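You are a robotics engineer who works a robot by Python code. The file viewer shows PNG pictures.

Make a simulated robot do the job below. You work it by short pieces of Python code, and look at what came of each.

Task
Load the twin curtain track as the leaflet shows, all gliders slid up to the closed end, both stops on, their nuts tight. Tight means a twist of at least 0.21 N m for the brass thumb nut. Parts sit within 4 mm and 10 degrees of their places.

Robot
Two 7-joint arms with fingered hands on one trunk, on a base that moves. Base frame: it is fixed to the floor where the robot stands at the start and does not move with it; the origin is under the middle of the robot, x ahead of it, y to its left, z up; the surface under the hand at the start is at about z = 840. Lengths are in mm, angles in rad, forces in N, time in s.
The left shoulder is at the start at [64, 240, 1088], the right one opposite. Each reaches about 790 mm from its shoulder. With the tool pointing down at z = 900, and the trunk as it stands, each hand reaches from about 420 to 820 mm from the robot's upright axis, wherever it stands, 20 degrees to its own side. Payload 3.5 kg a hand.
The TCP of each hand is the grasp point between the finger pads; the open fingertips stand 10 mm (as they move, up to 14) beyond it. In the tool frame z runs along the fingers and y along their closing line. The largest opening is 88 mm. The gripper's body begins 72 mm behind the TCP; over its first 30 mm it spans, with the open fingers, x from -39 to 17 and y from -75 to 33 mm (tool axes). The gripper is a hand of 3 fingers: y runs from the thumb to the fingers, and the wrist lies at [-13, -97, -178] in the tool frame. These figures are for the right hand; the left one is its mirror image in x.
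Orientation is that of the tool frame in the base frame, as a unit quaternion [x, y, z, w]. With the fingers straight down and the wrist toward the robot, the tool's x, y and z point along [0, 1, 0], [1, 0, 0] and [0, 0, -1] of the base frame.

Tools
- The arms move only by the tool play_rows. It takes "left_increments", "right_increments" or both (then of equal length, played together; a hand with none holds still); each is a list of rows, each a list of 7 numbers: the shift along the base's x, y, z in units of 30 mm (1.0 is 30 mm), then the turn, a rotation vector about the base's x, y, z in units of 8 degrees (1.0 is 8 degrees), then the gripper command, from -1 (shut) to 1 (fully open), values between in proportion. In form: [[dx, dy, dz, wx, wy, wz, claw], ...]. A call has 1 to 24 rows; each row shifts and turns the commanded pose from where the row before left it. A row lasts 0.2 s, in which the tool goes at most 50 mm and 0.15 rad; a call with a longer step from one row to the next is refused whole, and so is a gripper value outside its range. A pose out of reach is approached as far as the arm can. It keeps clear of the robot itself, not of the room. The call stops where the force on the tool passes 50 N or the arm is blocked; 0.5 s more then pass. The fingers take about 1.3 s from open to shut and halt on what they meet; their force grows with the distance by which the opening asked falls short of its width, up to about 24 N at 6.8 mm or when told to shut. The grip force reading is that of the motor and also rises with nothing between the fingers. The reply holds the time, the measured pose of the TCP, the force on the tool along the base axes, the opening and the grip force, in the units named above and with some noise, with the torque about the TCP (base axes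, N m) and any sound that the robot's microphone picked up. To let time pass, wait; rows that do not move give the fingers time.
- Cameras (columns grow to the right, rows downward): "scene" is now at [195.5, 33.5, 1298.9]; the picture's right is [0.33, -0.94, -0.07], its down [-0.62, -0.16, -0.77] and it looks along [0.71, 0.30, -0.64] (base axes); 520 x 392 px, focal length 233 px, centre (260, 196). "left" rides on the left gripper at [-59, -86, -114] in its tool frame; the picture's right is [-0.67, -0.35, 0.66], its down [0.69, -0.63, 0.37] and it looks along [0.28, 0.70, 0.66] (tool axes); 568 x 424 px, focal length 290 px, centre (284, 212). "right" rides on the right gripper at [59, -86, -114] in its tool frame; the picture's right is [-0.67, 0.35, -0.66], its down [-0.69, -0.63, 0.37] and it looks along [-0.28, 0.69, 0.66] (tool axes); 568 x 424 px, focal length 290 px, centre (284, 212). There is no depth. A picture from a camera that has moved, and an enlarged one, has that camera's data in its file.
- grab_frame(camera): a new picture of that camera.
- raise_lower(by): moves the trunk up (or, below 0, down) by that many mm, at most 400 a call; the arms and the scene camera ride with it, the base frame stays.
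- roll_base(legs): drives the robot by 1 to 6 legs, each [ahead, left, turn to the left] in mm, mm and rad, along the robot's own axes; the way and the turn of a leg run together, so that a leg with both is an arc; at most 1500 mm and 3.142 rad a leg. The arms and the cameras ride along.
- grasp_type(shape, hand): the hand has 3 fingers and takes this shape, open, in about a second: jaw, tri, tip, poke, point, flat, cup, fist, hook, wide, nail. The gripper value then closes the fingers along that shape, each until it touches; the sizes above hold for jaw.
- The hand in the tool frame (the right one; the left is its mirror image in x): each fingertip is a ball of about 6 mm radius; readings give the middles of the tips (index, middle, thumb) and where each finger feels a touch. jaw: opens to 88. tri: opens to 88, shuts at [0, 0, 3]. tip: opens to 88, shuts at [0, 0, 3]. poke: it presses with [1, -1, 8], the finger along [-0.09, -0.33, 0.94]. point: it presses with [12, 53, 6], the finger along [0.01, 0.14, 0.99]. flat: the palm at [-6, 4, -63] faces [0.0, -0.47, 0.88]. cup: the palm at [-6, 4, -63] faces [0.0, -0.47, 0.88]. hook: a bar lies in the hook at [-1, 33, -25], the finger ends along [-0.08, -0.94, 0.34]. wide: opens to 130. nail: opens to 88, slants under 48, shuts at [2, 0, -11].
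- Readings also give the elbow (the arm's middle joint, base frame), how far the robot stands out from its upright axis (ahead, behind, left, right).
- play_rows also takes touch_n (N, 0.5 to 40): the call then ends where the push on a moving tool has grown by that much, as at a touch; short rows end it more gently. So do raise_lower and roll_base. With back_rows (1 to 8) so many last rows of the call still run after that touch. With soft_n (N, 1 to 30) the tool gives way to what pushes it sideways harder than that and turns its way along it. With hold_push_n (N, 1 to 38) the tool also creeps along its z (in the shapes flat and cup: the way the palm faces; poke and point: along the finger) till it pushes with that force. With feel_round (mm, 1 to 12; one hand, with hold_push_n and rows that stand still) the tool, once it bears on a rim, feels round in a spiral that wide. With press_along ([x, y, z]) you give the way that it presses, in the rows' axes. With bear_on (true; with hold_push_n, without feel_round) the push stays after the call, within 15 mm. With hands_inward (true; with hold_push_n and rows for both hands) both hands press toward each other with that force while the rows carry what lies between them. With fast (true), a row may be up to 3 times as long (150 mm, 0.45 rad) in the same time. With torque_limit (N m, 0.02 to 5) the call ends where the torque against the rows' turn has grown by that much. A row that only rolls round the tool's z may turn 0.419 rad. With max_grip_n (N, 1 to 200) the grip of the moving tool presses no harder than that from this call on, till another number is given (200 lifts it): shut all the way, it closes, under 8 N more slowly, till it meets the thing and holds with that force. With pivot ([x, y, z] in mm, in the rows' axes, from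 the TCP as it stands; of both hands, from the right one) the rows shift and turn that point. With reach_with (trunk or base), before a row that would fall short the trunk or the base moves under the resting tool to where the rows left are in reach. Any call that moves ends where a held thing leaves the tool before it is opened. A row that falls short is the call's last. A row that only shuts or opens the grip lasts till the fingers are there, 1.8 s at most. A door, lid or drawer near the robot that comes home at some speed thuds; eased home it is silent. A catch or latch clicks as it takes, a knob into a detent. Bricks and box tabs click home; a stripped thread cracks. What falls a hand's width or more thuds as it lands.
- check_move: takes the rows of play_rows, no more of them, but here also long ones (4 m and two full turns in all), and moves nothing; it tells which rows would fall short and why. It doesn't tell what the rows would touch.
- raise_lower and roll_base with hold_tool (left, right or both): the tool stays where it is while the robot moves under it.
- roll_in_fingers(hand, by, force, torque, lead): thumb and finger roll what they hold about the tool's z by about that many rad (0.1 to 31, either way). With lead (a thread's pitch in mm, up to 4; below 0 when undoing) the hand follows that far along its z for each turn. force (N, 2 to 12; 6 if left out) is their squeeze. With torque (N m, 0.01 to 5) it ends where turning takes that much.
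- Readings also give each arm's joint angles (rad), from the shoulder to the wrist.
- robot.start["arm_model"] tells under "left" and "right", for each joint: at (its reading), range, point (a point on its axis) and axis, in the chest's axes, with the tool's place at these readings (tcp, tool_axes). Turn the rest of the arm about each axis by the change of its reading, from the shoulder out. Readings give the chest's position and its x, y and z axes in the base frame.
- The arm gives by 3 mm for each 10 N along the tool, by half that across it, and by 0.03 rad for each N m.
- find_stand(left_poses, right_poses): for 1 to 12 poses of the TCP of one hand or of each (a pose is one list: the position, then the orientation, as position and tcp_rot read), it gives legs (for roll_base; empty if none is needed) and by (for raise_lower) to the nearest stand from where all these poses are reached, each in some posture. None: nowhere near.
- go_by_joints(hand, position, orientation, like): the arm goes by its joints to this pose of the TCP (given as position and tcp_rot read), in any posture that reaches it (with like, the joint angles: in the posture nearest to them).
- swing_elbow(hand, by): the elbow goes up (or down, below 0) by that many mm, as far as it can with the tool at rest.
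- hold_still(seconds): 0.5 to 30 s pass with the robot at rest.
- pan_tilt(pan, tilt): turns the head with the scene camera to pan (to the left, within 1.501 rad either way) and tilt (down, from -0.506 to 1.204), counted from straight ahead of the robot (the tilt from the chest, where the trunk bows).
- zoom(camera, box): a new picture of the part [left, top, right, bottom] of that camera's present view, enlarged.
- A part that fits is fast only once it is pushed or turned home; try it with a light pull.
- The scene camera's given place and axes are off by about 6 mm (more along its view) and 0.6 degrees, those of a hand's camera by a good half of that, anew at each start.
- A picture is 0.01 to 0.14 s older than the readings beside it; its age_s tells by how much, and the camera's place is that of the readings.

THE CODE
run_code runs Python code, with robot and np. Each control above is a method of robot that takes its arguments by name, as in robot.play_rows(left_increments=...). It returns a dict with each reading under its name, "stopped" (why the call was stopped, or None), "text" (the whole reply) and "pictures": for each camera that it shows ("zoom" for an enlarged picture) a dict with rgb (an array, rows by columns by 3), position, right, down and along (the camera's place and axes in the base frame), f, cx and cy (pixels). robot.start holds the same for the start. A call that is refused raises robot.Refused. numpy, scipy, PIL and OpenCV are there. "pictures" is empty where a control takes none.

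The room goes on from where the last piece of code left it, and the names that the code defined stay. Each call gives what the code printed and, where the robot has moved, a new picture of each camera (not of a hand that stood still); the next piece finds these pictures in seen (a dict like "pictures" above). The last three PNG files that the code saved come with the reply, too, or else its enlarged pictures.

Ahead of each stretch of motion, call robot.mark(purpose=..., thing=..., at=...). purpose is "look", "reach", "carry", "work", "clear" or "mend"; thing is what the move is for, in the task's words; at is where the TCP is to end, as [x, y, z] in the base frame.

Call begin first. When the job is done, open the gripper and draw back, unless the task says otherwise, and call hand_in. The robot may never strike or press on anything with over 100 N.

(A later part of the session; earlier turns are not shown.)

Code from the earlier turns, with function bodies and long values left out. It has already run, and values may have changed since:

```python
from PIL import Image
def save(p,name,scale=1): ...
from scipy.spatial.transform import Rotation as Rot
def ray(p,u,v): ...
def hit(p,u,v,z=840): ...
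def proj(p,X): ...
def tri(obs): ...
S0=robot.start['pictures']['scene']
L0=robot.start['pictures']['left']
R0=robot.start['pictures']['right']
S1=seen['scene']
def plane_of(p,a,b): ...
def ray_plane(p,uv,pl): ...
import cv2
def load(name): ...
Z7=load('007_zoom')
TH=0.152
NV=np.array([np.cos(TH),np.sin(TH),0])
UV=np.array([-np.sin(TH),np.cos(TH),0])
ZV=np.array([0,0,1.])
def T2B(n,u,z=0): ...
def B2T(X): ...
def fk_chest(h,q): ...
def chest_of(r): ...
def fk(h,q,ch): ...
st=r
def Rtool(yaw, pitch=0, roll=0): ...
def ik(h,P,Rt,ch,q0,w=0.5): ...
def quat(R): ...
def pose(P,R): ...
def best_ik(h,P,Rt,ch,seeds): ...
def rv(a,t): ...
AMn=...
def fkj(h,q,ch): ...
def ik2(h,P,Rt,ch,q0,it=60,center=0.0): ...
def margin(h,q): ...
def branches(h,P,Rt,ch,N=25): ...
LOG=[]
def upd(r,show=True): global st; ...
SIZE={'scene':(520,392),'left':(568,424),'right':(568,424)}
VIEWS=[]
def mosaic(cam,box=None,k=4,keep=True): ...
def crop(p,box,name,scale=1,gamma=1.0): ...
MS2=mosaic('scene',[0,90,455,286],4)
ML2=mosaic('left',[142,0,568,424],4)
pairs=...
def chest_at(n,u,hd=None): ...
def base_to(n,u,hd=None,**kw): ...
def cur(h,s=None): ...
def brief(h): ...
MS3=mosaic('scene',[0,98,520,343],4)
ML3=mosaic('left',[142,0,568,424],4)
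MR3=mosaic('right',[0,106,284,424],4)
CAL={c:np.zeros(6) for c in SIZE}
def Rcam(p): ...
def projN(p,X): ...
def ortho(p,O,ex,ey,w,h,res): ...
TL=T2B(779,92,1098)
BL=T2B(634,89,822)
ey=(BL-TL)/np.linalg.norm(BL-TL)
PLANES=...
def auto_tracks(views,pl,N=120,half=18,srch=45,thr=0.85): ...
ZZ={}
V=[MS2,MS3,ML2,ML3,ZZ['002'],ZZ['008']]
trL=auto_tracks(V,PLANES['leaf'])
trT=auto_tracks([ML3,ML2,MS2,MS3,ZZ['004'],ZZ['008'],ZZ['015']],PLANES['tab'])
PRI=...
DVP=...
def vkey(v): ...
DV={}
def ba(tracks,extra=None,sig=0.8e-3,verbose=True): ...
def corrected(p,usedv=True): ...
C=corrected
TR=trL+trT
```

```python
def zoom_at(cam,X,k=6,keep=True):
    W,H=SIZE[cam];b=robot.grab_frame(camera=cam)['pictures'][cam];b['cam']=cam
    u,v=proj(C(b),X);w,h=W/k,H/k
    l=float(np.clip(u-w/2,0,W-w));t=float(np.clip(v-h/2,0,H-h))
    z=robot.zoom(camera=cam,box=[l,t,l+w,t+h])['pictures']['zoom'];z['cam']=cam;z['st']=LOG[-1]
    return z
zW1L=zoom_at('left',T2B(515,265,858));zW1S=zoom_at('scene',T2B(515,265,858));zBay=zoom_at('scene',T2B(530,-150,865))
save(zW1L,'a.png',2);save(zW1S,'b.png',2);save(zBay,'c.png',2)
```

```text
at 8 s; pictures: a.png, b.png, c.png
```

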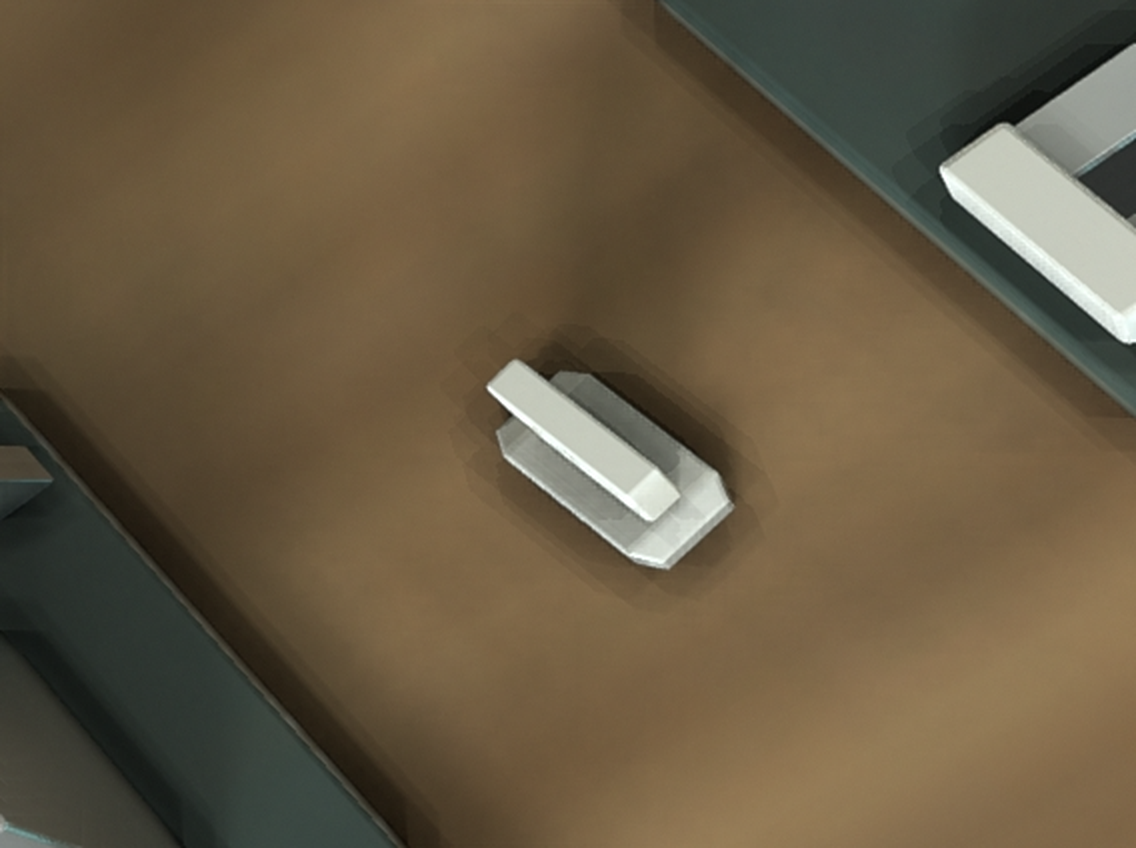

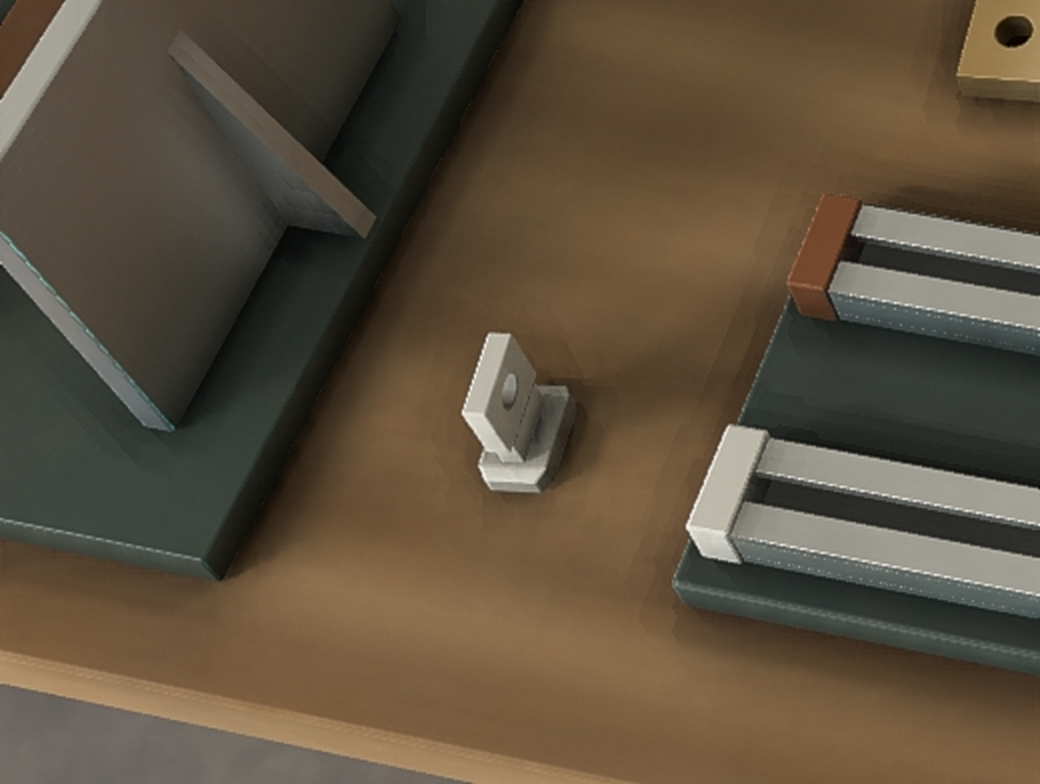

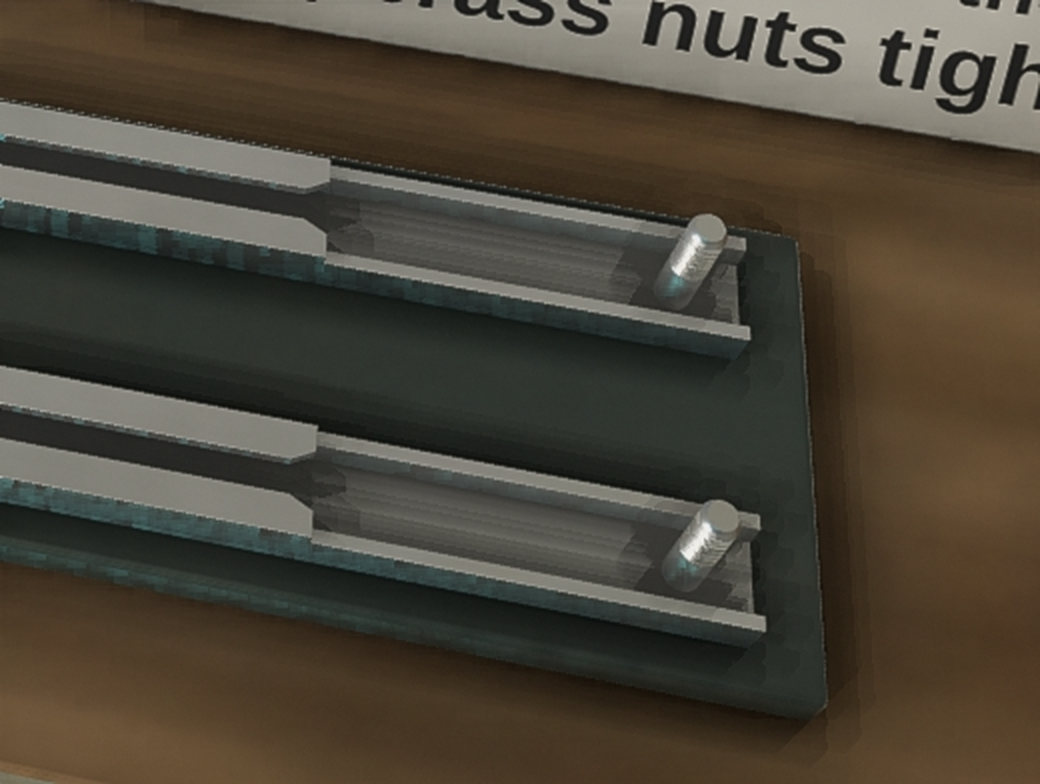

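```python
def t2(*obs,s=2):
    X,e=tri([(C(p),u/s,v/s) for p,u,v in obs]);return B2T(X),round(max(e),1)
for nm,a,b in [('top far L',(487,387),(489,333)),('top far R',(515,359),(510,334)),('top near L',(624,497),(462,411)),('top near R',(653,468),(484,416)),('tab bottom near L',(650,521),(483,452)),('tab bottom near R',(679,493),(505,456)),('cap far L',(940,168),(729,425)),('cap far R',(1005,123),(768,431))]:
    print(nm,t2((zW1L,*a),(zW1S,*b)))
print('foot',[B2T(hit(C(zW1L),u/2,v/2,842)) for u,v in[(668,569),(734,506),(630,560)]],[B2T(hit(C(zW1L),u/2,v/2,849)) for u,v in[(497,431),(560,371),(590,374),(718,473),(502,457)]])
for nm,uv,z in [('F lip near outer',(312,532),866),('F lip far outer',(317,426),866),('F lip near in',(290,491),866),('F lip far in',(291,459),866),('F wall near end out',(766,631),863),('F wall near end in',(765,617),863),('F wall far end in',(760,528),863),('F wall far end out',(759,515),863),('F stud',(720,517),886),
  ('B lip near outer',(326,257),866),('B lip far outer',(330,159),866),('B wall near end out',(751,340),863),('B wall far end out',(746,238),863),('B stud',(708,231),886)]:
    print(nm,B2T(hit(C(zBay),uv[0]/2,uv[1]/2,z)))
Z7['cam']='scene'
print(tri([(C(Z7),201,181),(C(zBay),360,258.5)]),B2T(tri([(C(Z7),201,181),(C(zBay),360,258.5)])[0]))
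```

```text
top far L (array([519.74, 268.96, 876.58]), 0.1)
top far R (array([520.37, 263.91, 876.97]), 0.2)
top near L (array([500.84, 266.48, 876.66]), 0.0)
top near R (array([501.5 , 261.52, 875.64]), 0.4)
tab bottom near L (array([500.  , 266.57, 858.43]), 0.5)
tab bottom near R (array([500.67, 261.52, 857.64]), 0.8)
cap far L (array([512.8 , 209.98, 868.22]), 0.1)
cap far R (array([512.89, 200.69, 868.54]), 0.0)
foot [array([497.81, 269.26, 842.  ]), array([499.59, 257.39, 842.  ]), array([501.08, 271.97, 842.  ])] [array([521.02, 272.4 , 849.  ]), array([522.65, 260.78, 849.  ]), array([520.31, 258.27, 849.  ]), array([502.43, 255.86, 849.  ]), array([518.11, 274.37, 849.  ])]
F lip near outer [ 492.3  -108.83  866.  ]
F lip far outer [ 514.1  -108.64  866.  ]
F lip near in [ 499.64 -103.96  866.  ]
F lip far in [ 506.21 -103.76  866.  ]
F wall near end out [ 491.83 -198.74  863.  ]
F wall near end in [ 494.52 -198.67  863.  ]
F wall far end in [ 512.09 -198.5   863.  ]
F wall far end out [ 514.71 -198.42  863.  ]
F stud [ 503.65 -184.5   886.  ]
B lip near outer [ 551.21 -108.55  866.  ]
B lip far outer [ 574.11 -108.22  866.  ]
B wall near end out [ 551.71 -198.44  863.  ]
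B wall far end out [ 574.73 -198.38  863.  ]
B stud [ 563.27 -184.23  886.  ]
(array([ 525.47, -106.11,  886.63]), [0.13464884389852055, 0.13464884389839926]) [ 503.34 -184.46  886.63]
at 8 s; pictures: none, as the robot has not moved
```

```python
from scipy.spatial.transform import Slerp
from scipy.ndimage import gaussian_filter1d
GRIP={'left':1.0,'right':1.0}
def gval(w): return float(np.clip(w/44-1,-1,1))
def RT(yaw,pitch=0,roll=0): return Rtool(TH+np.radians(yaw),np.radians(pitch),np.radians(roll))
def path(P0,R0,wps,v=45,w=0.14,rnd=0.6,n=None):
    Ps=[P0]+[np.asarray(a[0],float) for a in wps];Rs=Rot.from_matrix([R0]+[a[1] for a in wps])
    L=[0]
    for i in range(len(wps)):
        vi=wps[i][2] if len(wps[i])>2 else v
        L.append(L[-1]+max(np.linalg.norm(Ps[i+1]-Ps[i])/vi,(Rs[i+1]*Rs[i].inv()).magnitude()/w,1e-3))
    L=np.array(L);T=L[-1]
    N=n or int(np.ceil(T+1))
    # ease in and out
    wt=np.ones(N)
    if N>=3: wt[0]=wt[-1]=0.5
    s=np.r_[0,np.cumsum(wt)]/wt.sum()*T
    sl=Slerp(L,Rs);Ps=np.array(Ps)
    def at(t): return np.stack([np.interp(t,L,Ps[:,k]) for k in range(3)],-1)
    P=at(s)
    if rnd and N>2:
        k=np.linspace(-rnd,rnd,9)
        for i in range(1,N):
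            a=min(1,s[i]/rnd,(T-s[i])/rnd);P[i]=at(s[i]+a*k).mean(0)
    return P,sl(np.clip(s,0,T))
def torows(P,R,g):
    N=len(P)-1;g=np.full(N,g) if np.isscalar(g) else g
    return [[float(x) for x in np.r_[(P[i+1]-P[i])/30,(R[i+1]*R[i].inv()).as_rotvec()/np.radians(8),g[i]]] for i in range(N)]
def rows_for(h,wps,g=None,gfrom=0,**kw):
    P0,R0=cur(h);P,R=path(P0,R0,wps,**kw);N=len(P)-1
    gs=np.full(N,GRIP[h])
    if g is not None: gs[int(gfrom*N):]=g
    return torows(P,R,gs),P,R
def play(rows,**kw):
    # rows: dict hand -> rows
    N=max(len(x) for x in rows.values())
    for h in rows: rows[h]=rows[h]+[[0,0,0,0,0,0,rows[h][-1][6]]]*(N-len(rows[h]))
    for i in range(0,N,24):
        r=upd(robot.play_rows(**{h+'_increments':x[i:i+24] for h,x in rows.items()},**kw))
        for h in rows: GRIP[h]=rows[h][min(i+23,N-1)][6]
        if r['stopped']:break
    for k in r:
        if 'sound' in k or 'heard' in k: print(k,r[k])
    for h in rows: brief(h)
    return r
def check(rows):
    return robot.check_move(**{h+'_increments':x[:24] for h,x in rows.items()})['text']
W1=dict(c=T2B(510.6,265.2,842),yaw=-82.7)
def grasp_pose(G,h,roll=0,zc=26.5,xo=1.5,pitch=0):
    R=RT(G['yaw'],pitch,roll);sx=1 if h=='left' else -1
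    return G['c']+zc*ZV-R@np.array([sx*xo,0,3]),R
Pg,Rg=grasp_pose(W1,'left')
rows,P,R=rows_for('left',[(Pg+110*ZV-10*UV,Rg)],g=gval(28))
print(len(rows),check({'left':rows}))
```

```text
12 every row is in reach
left fingertips at the last pose, as now bent (base frame): [[470.0, 280.0, 981.0], [484.0, 283.0, 980.0], [448.0, 377.0, 982.0]]
at 8 s; pictures: scene
```

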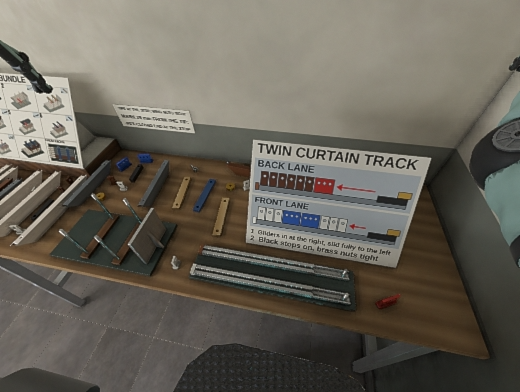

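```python
robot.mark(purpose='reach',thing='white glider 1',at=Pg.tolist())
r=play({'left':rows});print(r['text'])
ML4=mosaic('left',None,3)
MS4=mosaic('scene',[0,0,260,294],4)
save(ML4,'a.png',0.8);save(MS4,'b.png')
```

```text
left T [507.07 257.09 982.7 ] yaw/pitch/roll [-82.84  -0.31  -0.27] w 27.0 gf 0.0 F [0.7 0.6 0.6] q [ 0.09  1.12 -0.07  2.03  2.18 -1.64 -0.48] elb [ 239.6   459.92 1123.9 ]
time_s: 10.4
left_position: [462.3, 330.9, 982.7]
left_tcp_rot: [0.99, 0.138, -0.002, 0.003]
left_ft_force: [0.6, 0.7, 0.6]
left_wrist_torque: [0.01, -0.02, 0.0]
left_width: 27.0
left_grasp_force: 0.0
left_shape: jaw
left_fingertips: [[-5.0, 19.6, 3.2], [8.8, 19.4, 2.8], [0.1, -19.9, 3.5]]
left_joint angles: [0.091, 1.121, -0.075, 2.03, 2.18, -1.641, -0.485]
left_elbow: [167.2, 490.9, 1123.9]
right_position: [849.0, -286.2, 1280.0]
right_tcp_rot: [0.65, 0.76, 0.0, -0.001]
right_ft_force: [-0.5, -0.1, -0.3]
right_wrist_torque: [0.01, 0.0, 0.0]
right_width: 87.5
right_grasp_force: 0.0
right_shape: jaw
right_fingertips: [[5.0, 48.9, 2.4], [-8.5, 50.5, 3.2], [0.5, -49.5, 1.0]]
right_joint angles: [1.635, 0.204, 1.1, 1.107, 1.703, 2.18, 1.738]
right_elbow: [554.7, -186.8, 1293.2]
left joints allow a turn about the tool's z of: [3.84, -2.094]
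trunk travel left (down, up): [-330.0, 125.0]
robot x, y, heading: [179.0, -21.3, 0.153]
stands out: [683.0, 263.0, 586.0, 430.0]
chest position: [165.8, -24.3, 1255.8]
chest axes: [[0.9871, 0.1538, -0.0445], [-0.154, 0.9881, -0.0008], [0.0439, 0.0077, 0.999]]
head pan, tilt: [0.201, 0.801]
at 10 s; pictures: scene, left, a.png, b.png
```

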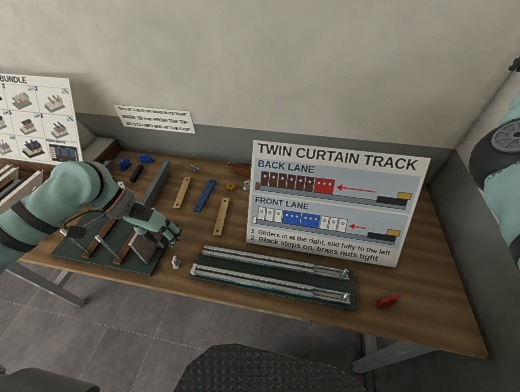

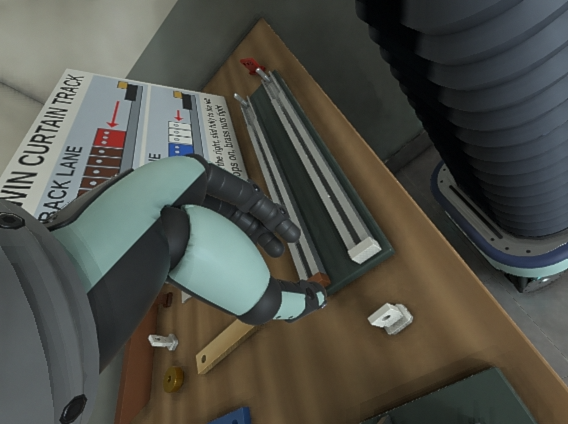

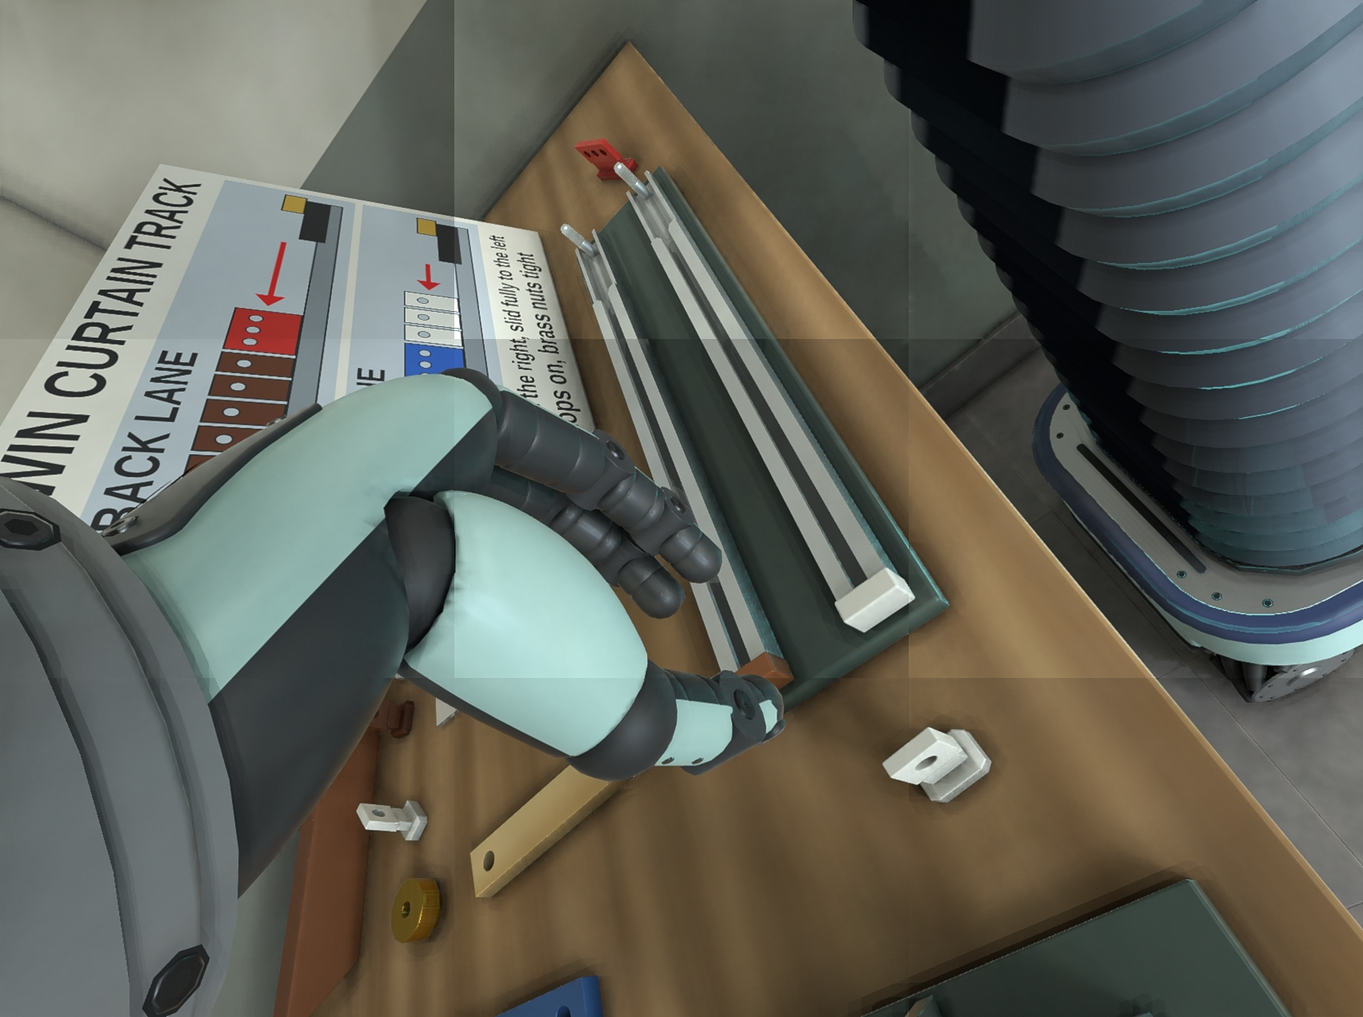

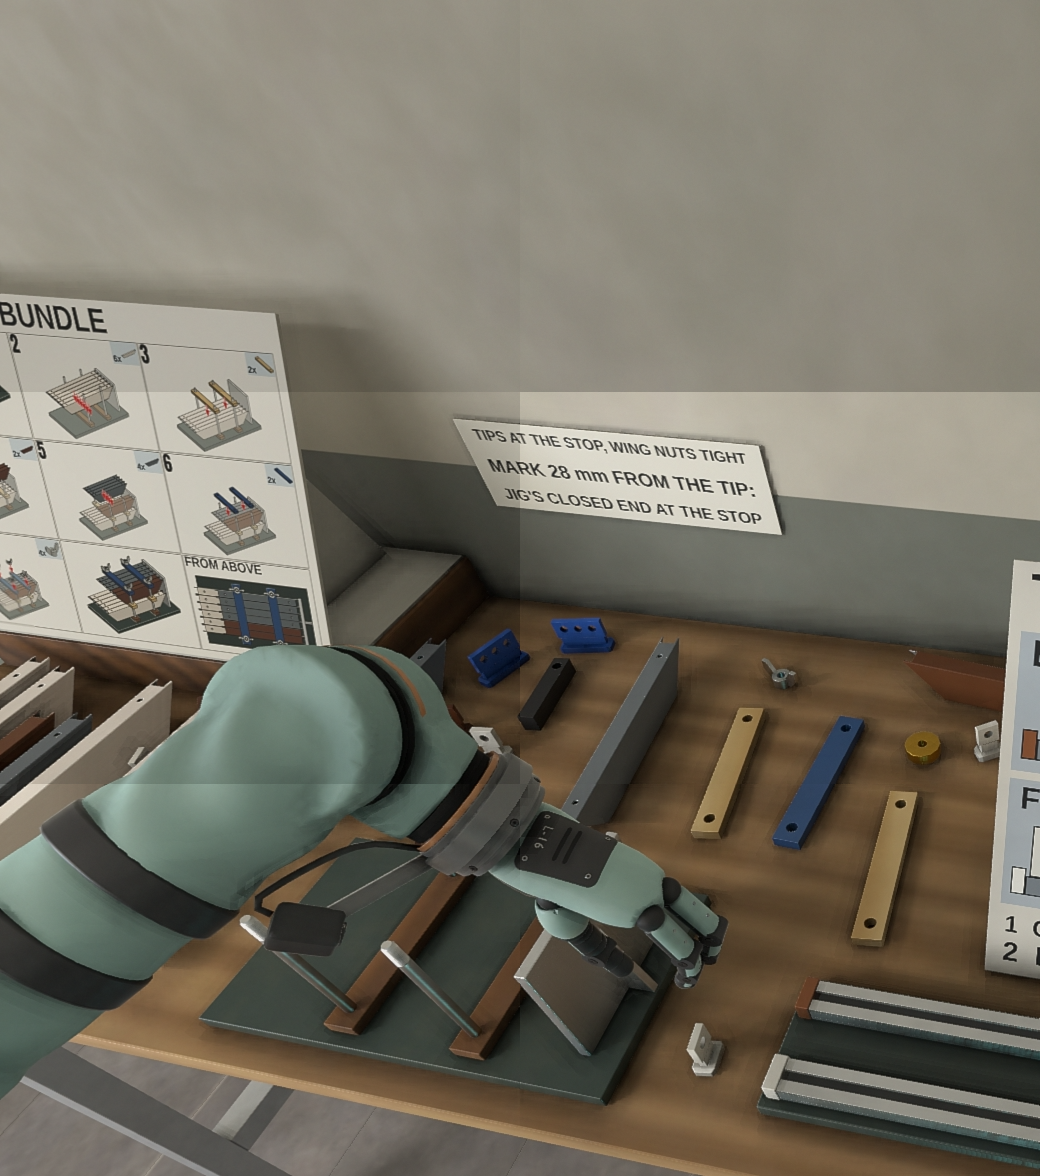

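```python
m=AMn['left'];Rm=m['R']
A7p=Rm.T@(m['pt'][6]-m['tcp']);A7=Rm.T@m['ax'][6];A7*=np.sign(A7[2]);print(A7p,A7,Rm.T@(m['pt'][5]-m['tcp']))
def draw(p,segs,scale=1,box=None,gamma=1,col=(255,0,0)):
    a=np.asarray(p['rgb']).astype(np.uint8)
    if gamma!=1:a=(255*(a/255.)**gamma).astype(np.uint8)
    o=np.zeros(2)
    if box is not None:
        l,t,r_,b=[int(x) for x in box];l=max(l,0);t=max(t,0);a=a[t:b,l:r_];o=np.array([l,t])
    a=cv2.resize(np.ascontiguousarray(a),None,fx=scale,fy=scale,interpolation=cv2.INTER_CUBIC)
    for s in segs:
        c=col
        if isinstance(s,tuple): s,c=s
        uv,zz=projN(p,np.asarray(s))
        if (zz<5).any():continue
        uv=((uv-o)*scale-0.5)*16
        if np.abs(uv).max()>1e6:continue
        cv2.polylines(a,[uv.astype(np.int32)],False,c,1,cv2.LINE_AA,4)
    return a
def circ(c,ax,r,n=32):
    ax=np.asarray(ax,float);ax=ax/np.linalg.norm(ax);a=np.cross(ax,[0.3,0.5,0.81]);a/=np.linalg.norm(a);b=np.cross(ax,a);t=np.linspace(0,2*np.pi,n+1)
    return c+r*(np.cos(t)[:,None]*a+np.sin(t)[:,None]*b)
P,R=cur('left')
segs=[]
for s,rr,c in[(0,35,(255,0,0)),(15,35,(0,255,0)),(30,35,(0,0,255)),(45,35,(255,255,0))]:
    segs.append((circ(A7p+s*A7,A7,rr)@R.T+P,c))
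for tp in st['left_fingertips']:
    X=R@np.array(tp)+P;segs.append(circ(X,X-MS4['position'],6))
X=R@np.array([-59,-86,-114])+P;segs.append(circ(X,X-MS4['position'],15))
X=R@np.array([13,-97,-178])+P;segs.append(circ(X,X-MS4['position'],45))
Image.fromarray(draw(C(MS4),segs,2,[150,600,800,1120])).save('a.png')
segs=[]
for tp in st['left_fingertips']:
    X=R@np.array(tp)+P;segs.append(circ(X,X-C(ML4)['position'],6))
Image.fromarray(draw(C(ML4),segs,3,[700,560,1060,1000])).save('b.png')
```

```text
[  12.65  -63.79 -133.85] [0.  0.6 0.8] [  12.69  -96.9  -177.81]
at 10 s; pictures: a.png, b.png
```

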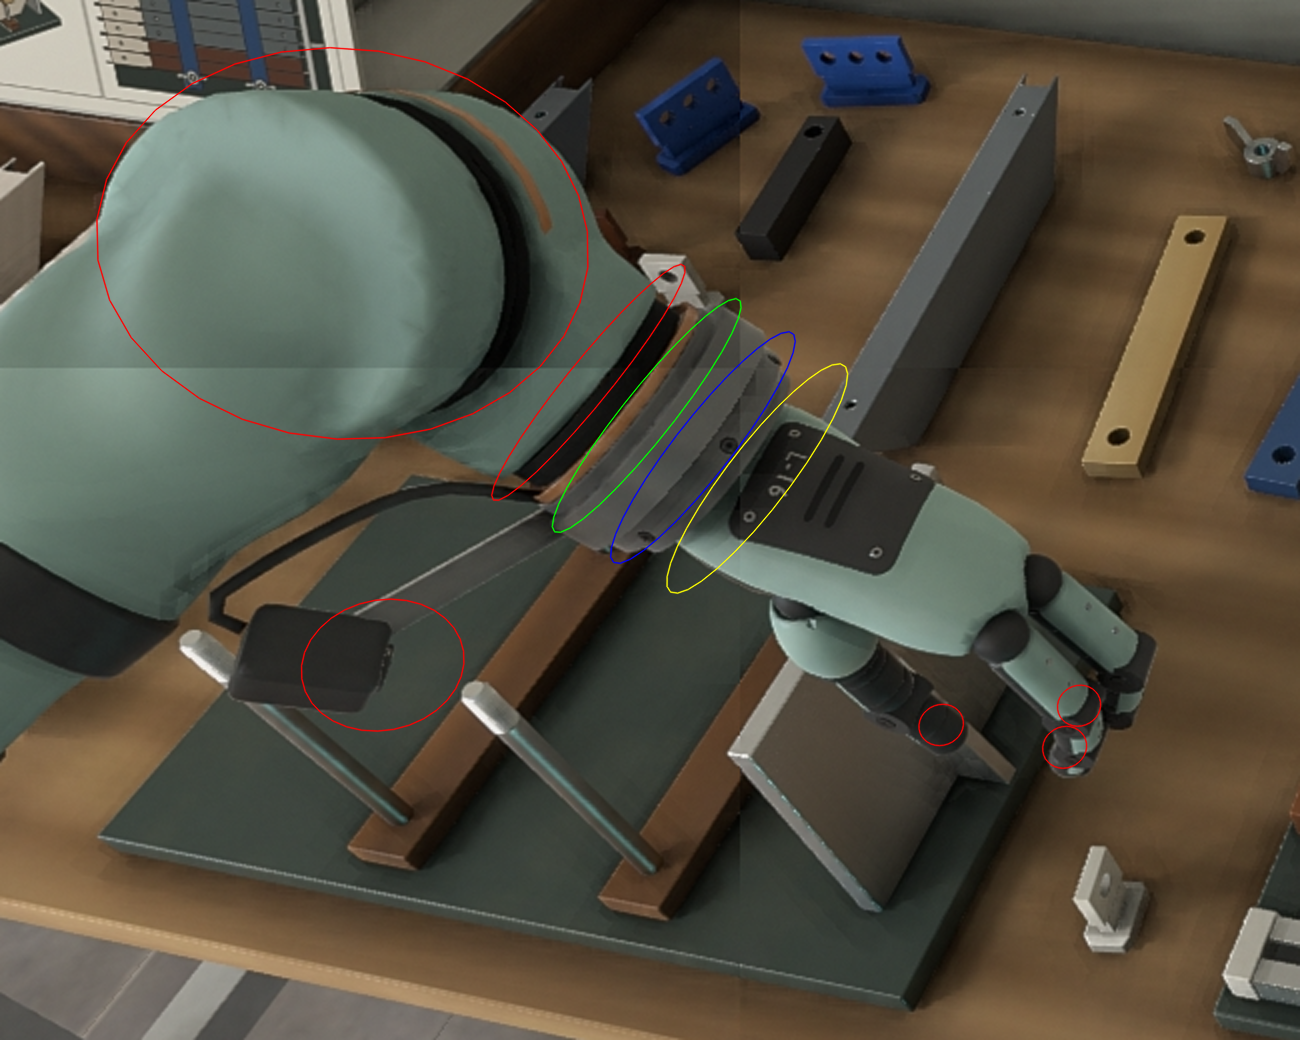

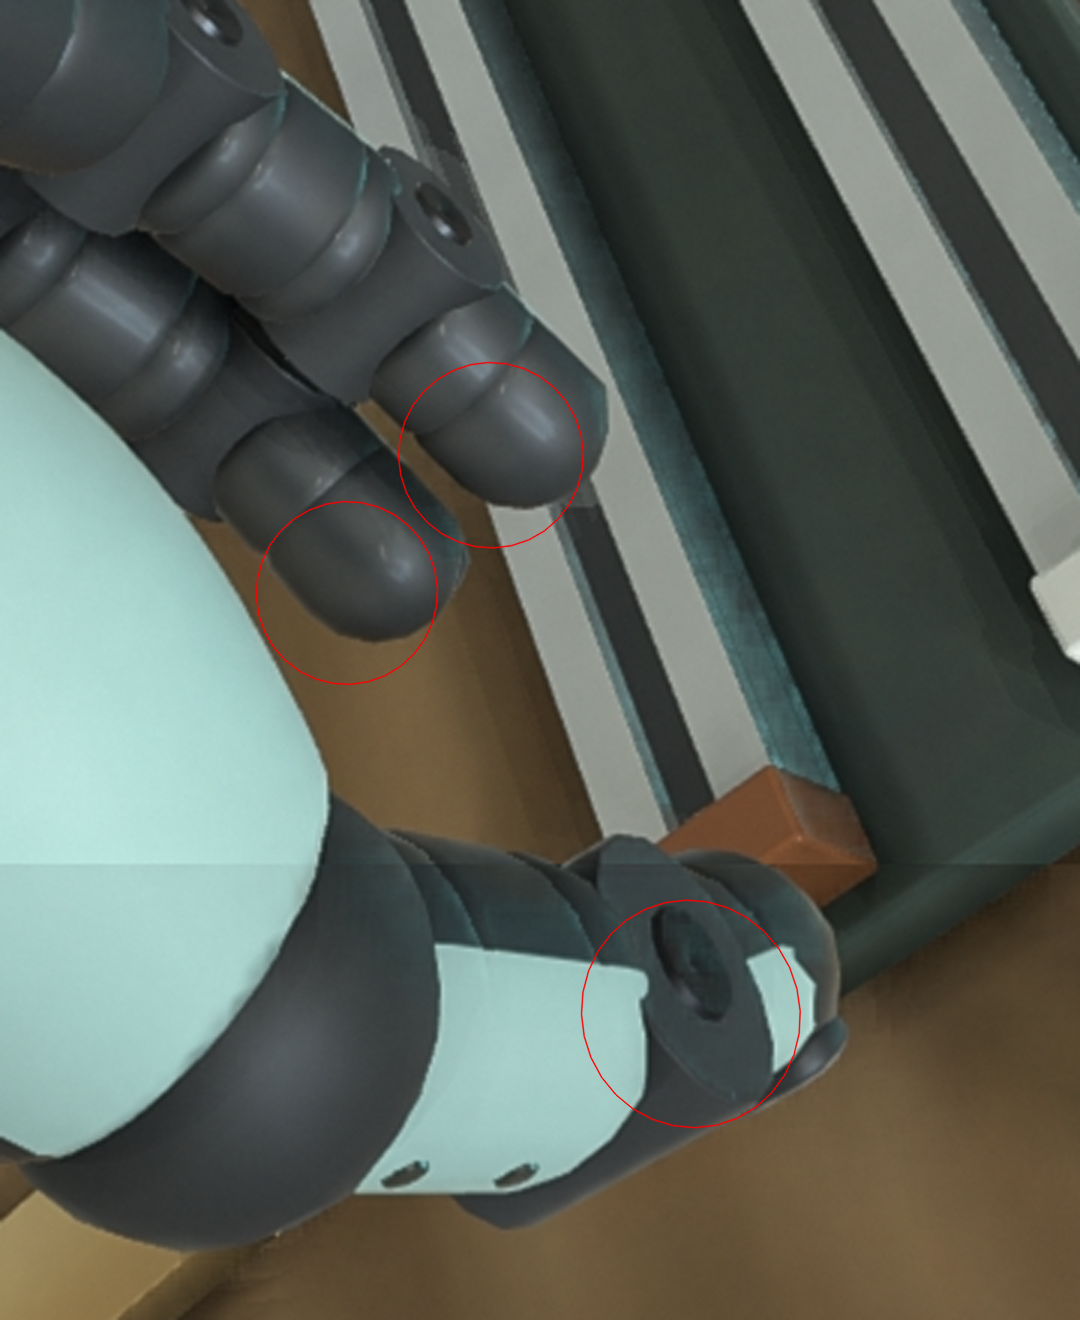

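```python
TL=T2B(765.6,92.1,1104.4);BL=T2B(617,91,842.7);ey=(BL-TL)/np.linalg.norm(BL-TL)
PLANES={'leaf':dict(O=TL+10*UV-10*ey,ex=-UV,ey=ey,w=440,h=320,res=0.5),
        'tab':dict(O=T2B(940,420,851),ex=-UV,ey=-NV,w=330,h=340,res=0.4),
        'trk':dict(O=T2B(600,240,866),ex=-UV,ey=-NV,w=470,h=140,res=0.3)}
def retrack():
    global TR
    Vs=[MS2]+[v for v in VIEWS if v is not MS2]+[ZZ['002'],ZZ['008']]
    a=auto_tracks(Vs,PLANES['leaf'],srch=14,thr=0.8)
    Vs=[ML3]+[v for v in VIEWS if v is not ML3]+[ZZ['004'],ZZ['008'],ZZ['015']]
    b=auto_tracks(Vs,PLANES['tab'],srch=14,thr=0.85)
    TR=a+b+MAN
    print(len(a),len(b),[sum(any(o[0] is v for o in t) for t in TR) for v in VIEWS])
MAN=[]
zW1L2=zoom_at('left',T2B(510.6,265.2,858))
zCap=zoom_at('left',T2B(520,205,866),k=5)
save(zW1L2,'a.png',2);save(zCap,'b.png',2)
retrack();X=ba(TR)
```

```text
120 31 [137, 117, 140, 77, 0, 85, 26]
scene [ 2.03 -0.2   4.22 -1.52 -8.25  6.63] +- [0.91 1.76 1.49 1.68 2.25 1.86]
left [-0.46  0.41 -4.    0.89  5.77 -2.43] +- [1.38 1.03 1.49 2.06 1.79 1.83]
right [0. 0. 0. 0. 0. 0.] +- [2.2 2.2 4.  4.5 4.5 4.5]
median err (mrad) 0.07126864376788751 n 754 dv rms [0.11 0.08 0.15 0.34 0.47 0.34]
at 10 s; pictures: a.png, b.png
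```

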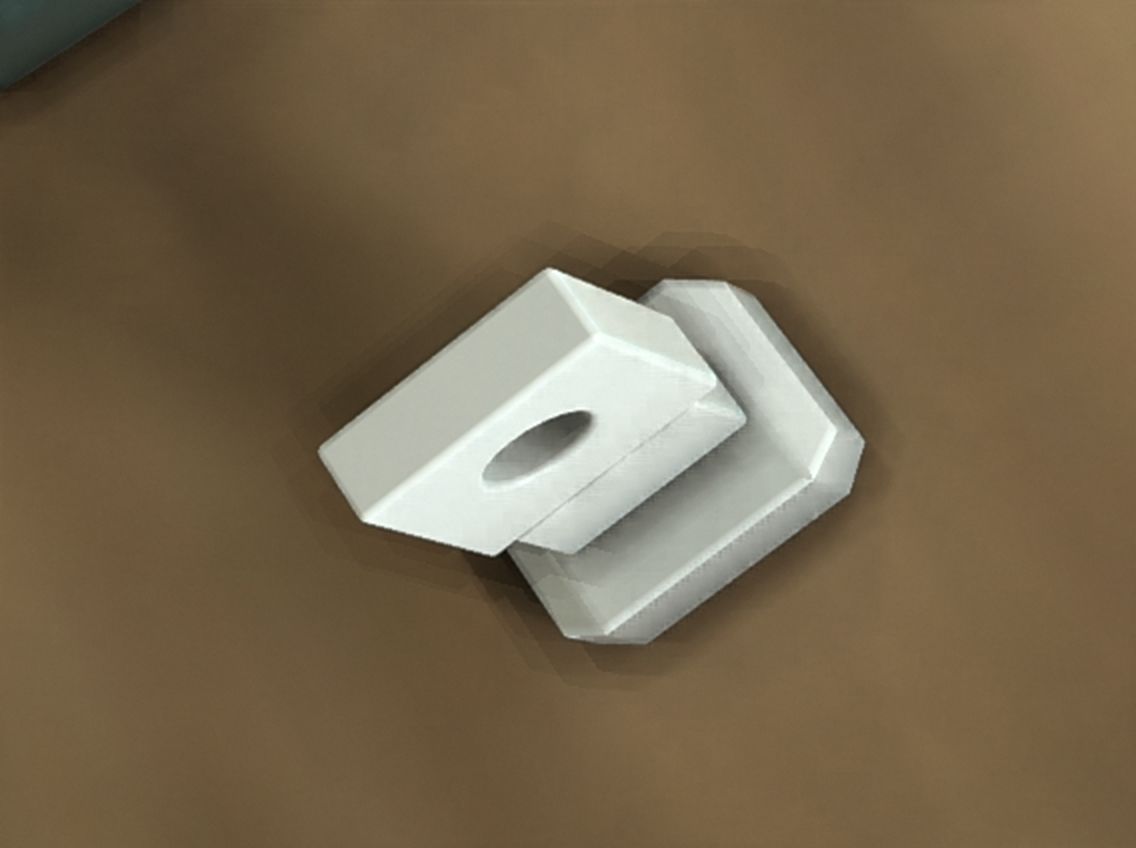

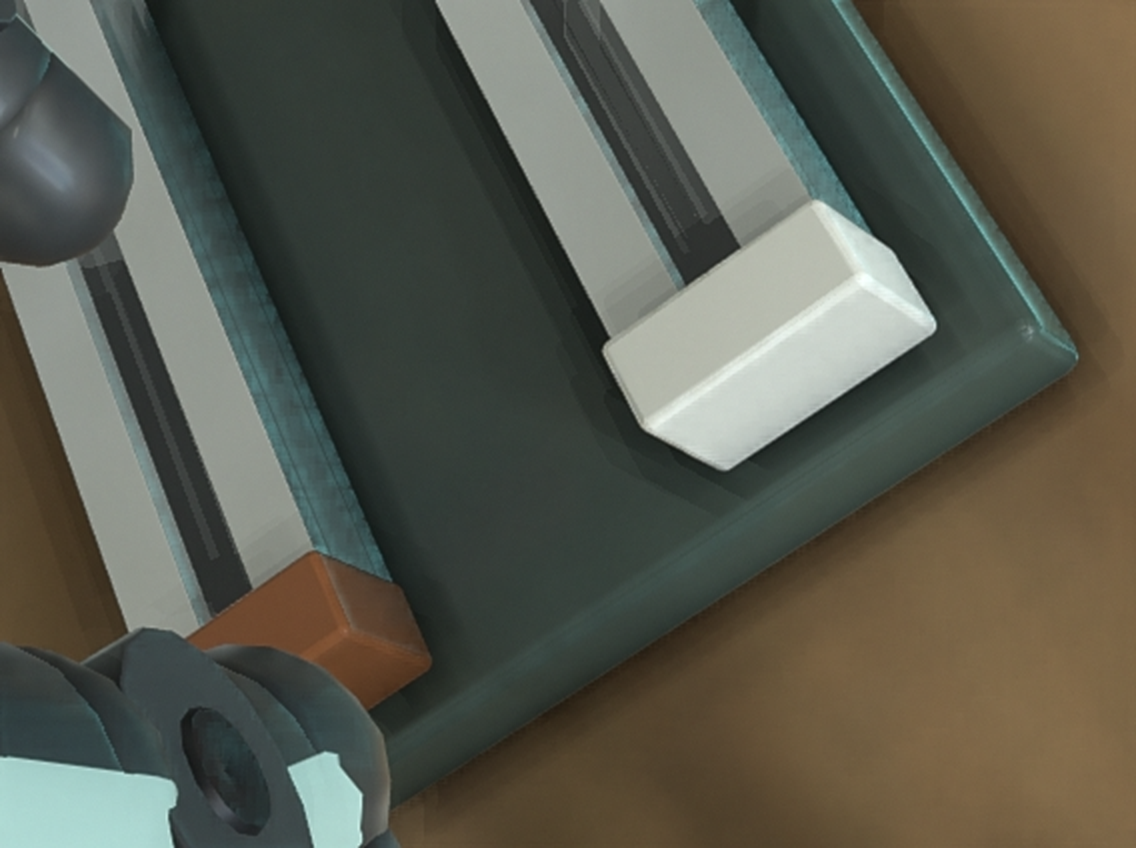

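```python
c4={'far L':((487,387),(489,333),(363,521)),'far R':((515,359),(510,334),(317,451)),'near L':((624,497),(462,411),(597,336)),'near R':((653,468),(484,416),(551,266)),'tabbot near L':((650,521),(483,452),(717,383))}
for k,(a,b,c) in c4.items():
    print(k,t2((zW1L,*a),(zW1S,*b),(zW1L2,*c)))
    MAN.append([(zW1L,a[0]/2,a[1]/2),(zW1S,b[0]/2,b[1]/2),(zW1L2,c[0]/2,c[1]/2)])
print('foot bottom',t2((zW1L,668,569),(zW1S,490,490),(zW1L2,865,441)),t2((zW1L,734,506),(zW1S,541,492),(zW1L2,752,294)))
print('foot top',t2((zW1L,497,431),(zW1L2,566,636)),t2((zW1L,502,457),(zW1L2,606,634)),t2((zW1L,718,473),(zW1L2,664,279)))
print('cap',t2((zW1L,940,168),(zW1S,729,425),(zCap,643,428)),t2((zW1L,1005,123),(zW1S,768,431),(zCap,602,348)),t2((zW1S,686,528),(zCap,862,275)),t2((zW1S,702,557),(zCap,937,326)))
print('plate corner',t2((zW1S,684,604),(zCap,1079,360)))
# glider frame
yaw=np.radians(7.3);ex=np.cos(yaw)*NV+np.sin(yaw)*UV;ey_=np.cross(ZV,ex);O=T2B(510.6,265.2,842)
def onplane(p,uv,O,n):
    p=C(p);return ray_plane(p,(uv[0]/2,uv[1]/2),(n,O))
for nm,uv in dict(holeA=(482,478),holeB=(593,416),neck1=(746,419),neck2=(572,553),neck1t=(698,402),tabbot=(495,555)).items():
    X=onplane(zW1L2,uv,O+2.5*ey_,ey_)-O;print(nm,X@ex,X[2])
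```

```text
far L (array([520.39, 269.34, 875.87]), 0.1)
far R (array([521.05, 264.31, 876.18]), 0.2)
near L (array([501.24, 266.72, 876.26]), 0.3)
near R (array([501.8 , 261.62, 875.68]), 0.6)
tabbot near L (array([500.69, 266.98, 857.62]), 0.5)
foot bottom (array([498.33, 269.8 , 840.64]), 0.2) (array([500.12, 257.94, 840.54]), 0.3)
foot top (array([522.4 , 272.85, 844.49]), 0.1) (array([518.72, 274.75, 847.82]), 0.1) (array([503.31, 256.24, 846.81]), 0.0)
cap (array([513.42, 210.26, 867.63]), 0.1) (array([513.55, 201.03, 867.65]), 0.1) (array([488.86, 210.06, 868.03]), 0.2) (array([488.77, 210.18, 852.76]), 0.2)
plate corner (array([481.81, 214.66, 840.88]), 0.1)
holeA 4.341753999738125 26.151522713506665
holeB -3.2909730211483406 22.98415739429913
neck1 -7.238214347432966 4.841649140333857
neck2 8.489752956982361 4.019258008720726
neck1t -7.192094559784581 13.229795652055259
tabbot 10.488630176094265 13.016466829457158
at 10 s; pictures: none, as the robot has not moved
```

```python
from scipy.spatial import ConvexHull
from scipy.ndimage import map_coordinates
ZT=840.7
def boxv(x,y,z0,z1,x0=0): return np.array([[x0+a*x,b*y,c] for a in(-1,1) for b in(-1,1) for c in(z0,z1)],float)
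class Model:
    def __init__(s,parts,circles=()):
        s.parts=[];s.edges=[];s.circles=list(circles)
        for V in parts:
            h=ConvexHull(V);s.parts.append(np.unique(np.round(h.equations,5),axis=0))
            for i,sx in enumerate(h.simplices):
                for k,j in enumerate(h.neighbors[i]):
                    if j>i and h.equations[i,:3]@h.equations[j,:3]<0.97:
                        a,b=[sx[m] for m in range(3) if m!=k];s.edges.append((V[a],V[b]))
        P=[];D=[]
        for a,b in s.edges:
            L=np.linalg.norm(b-a);n=max(int(L/1.0),1)
            for t in (np.arange(n)+.5)/n: P.append(a+t*(b-a));D.append((b-a)/L)
        for c,ax,r in s.circles:
            q=circ(np.array(c,float),ax,r,max(12,int(6.28*r)))
            for a,b in zip(q[:-1],q[1:]): P.append((a+b)/2);D.append((b-a)/np.linalg.norm(b-a))
        s.P=np.array(P);s.D=np.array(D)
    def visible(s,cam):
        d=cam-s.P;d/=np.linalg.norm(d,axis=1)[:,None];vis=np.ones(len(d),bool)
        for E in s.parts:
            num=-(s.P@E[:,:3].T+E[:,3]+0.05);den=d@E[:,:3].T
            with np.errstate(divide='ignore',invalid='ignore'): t=num/den
            tin=np.where(den<0,t,-1e9).max(1);tout=np.where(den>0,t,1e9).min(1)
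            vis&=~((tout>np.maximum(tin,0)+0.05))
        return vis
def glider_model(L=24,holes=(0,)):
    a=L/2;foot=[]
    for sx in(-1,1):
        for sy in(-1,1):
            foot+=[[sx*a,sy*6,0],[sx*a,sy*6,4],[sx*(a-3),sy*8.4,0],[sx*(a-3),sy*8.4,7]]
    return Model([np.array(foot,float),boxv(a-4,2.5,7,17),boxv(a-2.2,2.5,17,35.3)],[((x,sy*2.5,27.5),(0,1,0),3.3) for x in holes for sy in(-1,1)])
GL=glider_model()
def gpose(G):
    # model x along the tab, y its normal (the grasp's closing line), z up
    return G['c'],Rot.from_euler('z',TH+np.radians(G['yaw']-90)).as_matrix()
def overlay(p,items,scale=2,pad=60,gamma=0.8,box=None):
    pc=C(p);segs=[];al=[]
    for M,O,R in items:
        v=M.visible(R.T@(pc['position']-O));P=M.P[v]@R.T+O;D=M.D[v]@R.T
        segs+=[np.array([a-.25*d,a+.25*d]) for a,d in zip(P,D)];al.append(P)
    if box is None:
        uv,_=projN(pc,np.vstack(al));box=np.r_[uv.min(0)-pad,uv.max(0)+pad]
    return draw(pc,segs,scale,box,gamma,col=(0,255,0))
def fit(M,O,R,views,dof='xyr',ranges=(1.5,0.8,0.4,0.3),mask=None,verbose=True):
    O=np.array(O,float);R=R.copy();ims=[]
    for p in views:
        a=(np.asarray(p['rgb']).astype(np.float32)/255)**0.6
        ims.append(cv2.GaussianBlur(a,(0,0),1.1))
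    idx={'xyr':[0,1,5],'xyzr':[0,1,2,5],'all':[0,1,2,3,4,5],'xy':[0,1],'xyz':[0,1,2]}.get(dof,dof) if isinstance(dof,str) else dof
    c0=M.P.mean(0)
    for rg in ranges:
      for rep in range(2):
        A=[];b=[];W=[]
        for p,im in zip(views,ims):
            pc=C(p);v=M.visible(R.T@(pc['position']-O));P=M.P[v]@R.T+O;D=M.D[v]@R.T
            uv,zz=projN(pc,P);sc=pc['f']/zz.mean()
            t=projN(pc,P+.1*D)[0]-uv;t/=np.linalg.norm(t,axis=1)[:,None]+1e-9;nn=np.c_[-t[:,1],t[:,0]]
            K=max(int(np.ceil(rg*sc)),2);ks=np.arange(-K-1,K+1.1,0.5)
            ok=(uv[:,0]>K+3)&(uv[:,1]>K+3)&(uv[:,0]<im.shape[1]-K-3)&(uv[:,1]<im.shape[0]-K-3)
            if mask is not None: ok&=mask(p,P,uv)
            prof=0
            for tt in(-1.5,0,1.5):
                S=uv[:,None,:]+ks[None,:,None]*nn[:,None,:]+tt*t[:,None,:]-0.5
                prof=prof+np.stack([map_coordinates(im[...,c],[S[...,1],S[...,0]],order=1,mode='nearest') for c in range(3)],-1)/3
            g=np.linalg.norm(prof[:,2:]-prof[:,:-2],axis=2);kk=ks[1:-1]
            pk=(g[:,1:-1]>=g[:,:-2])&(g[:,1:-1]>=g[:,2:]);g=g[:,1:-1];kk=kk[1:-1]
            sco=np.minimum(g,0.06)*pk*np.exp(-0.5*(kk/(0.8*K))**2);j=sco.argmax(1);gm=(g*pk)[np.arange(len(j)),j]
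            ok&=gm>0.008
            cc=R@c0+O;J=np.zeros((len(P),6))
            for k in range(6):
                e=np.eye(3)[k%3];dP=e*1e-2 if k<3 else np.cross(e,P-cc)*1e-2/15
                J[:,k]=((projN(pc,P+dP)[0]-uv)*nn).sum(1)/1e-2
            A.append(J[ok]/sc);b.append(kk[j][ok]/sc);W.append(np.minimum(gm[ok],0.04)/0.04)
        A=np.vstack(A)[:,idx];b=np.concatenate(b);W=np.concatenate(W);x=np.zeros(len(idx))
        for _ in range(8):
            w=W/(1+((b-A@x)/(rg*0.35))**2);x=np.linalg.solve((A*w[:,None]).T@A+0.3*np.eye(len(idx)),(A*w[:,None]).T@b)
        d=np.zeros(6);d[idx]=x;dR=Rot.from_rotvec(d[3:]/15).as_matrix();cc=R@c0+O
        O=cc+d[:3]+dR@(O-cc);R=dR@R
    if verbose:print('fit n',len(b),'inliers',int((np.abs(b-A@x)<0.2).sum()),'med',np.round(np.median(np.abs(b-A@x)),2))
    return O,R
def gyaw(R): return np.degrees(np.arctan2(R[:,1]@UV,R[:,1]@NV))
def tile(ims,name,h=600):
    ims=[cv2.resize(a,(int(a.shape[1]*h/a.shape[0]),h),interpolation=cv2.INTER_AREA if a.shape[0]>h else cv2.INTER_CUBIC) for a in ims]
    a=np.hstack(ims)
    if a.shape[1]>1900:a=cv2.resize(a,None,fx=1900/a.shape[1],fy=1900/a.shape[1],interpolation=cv2.INTER_AREA)
    Image.fromarray(a).save(name)
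W1=dict(c=T2B(511.1,265.5,ZT),yaw=-82.5)
O,R=fit(GL,*gpose(W1),[zW1L,zW1S,zW1L2],dof='xyzr');print(B2T(O),gyaw(R))
tile([overlay(z,[(GL,O,R)],scale=s,pad=20) for z,s in((zW1L,4),(zW1S,6),(zW1L2,2.5))],'a.png')
```

```text
fit n 981 inliers 409 med 0.23
[511.01 265.38 841.05] -81.55117733938495
at 10 s; pictures: a.png
```

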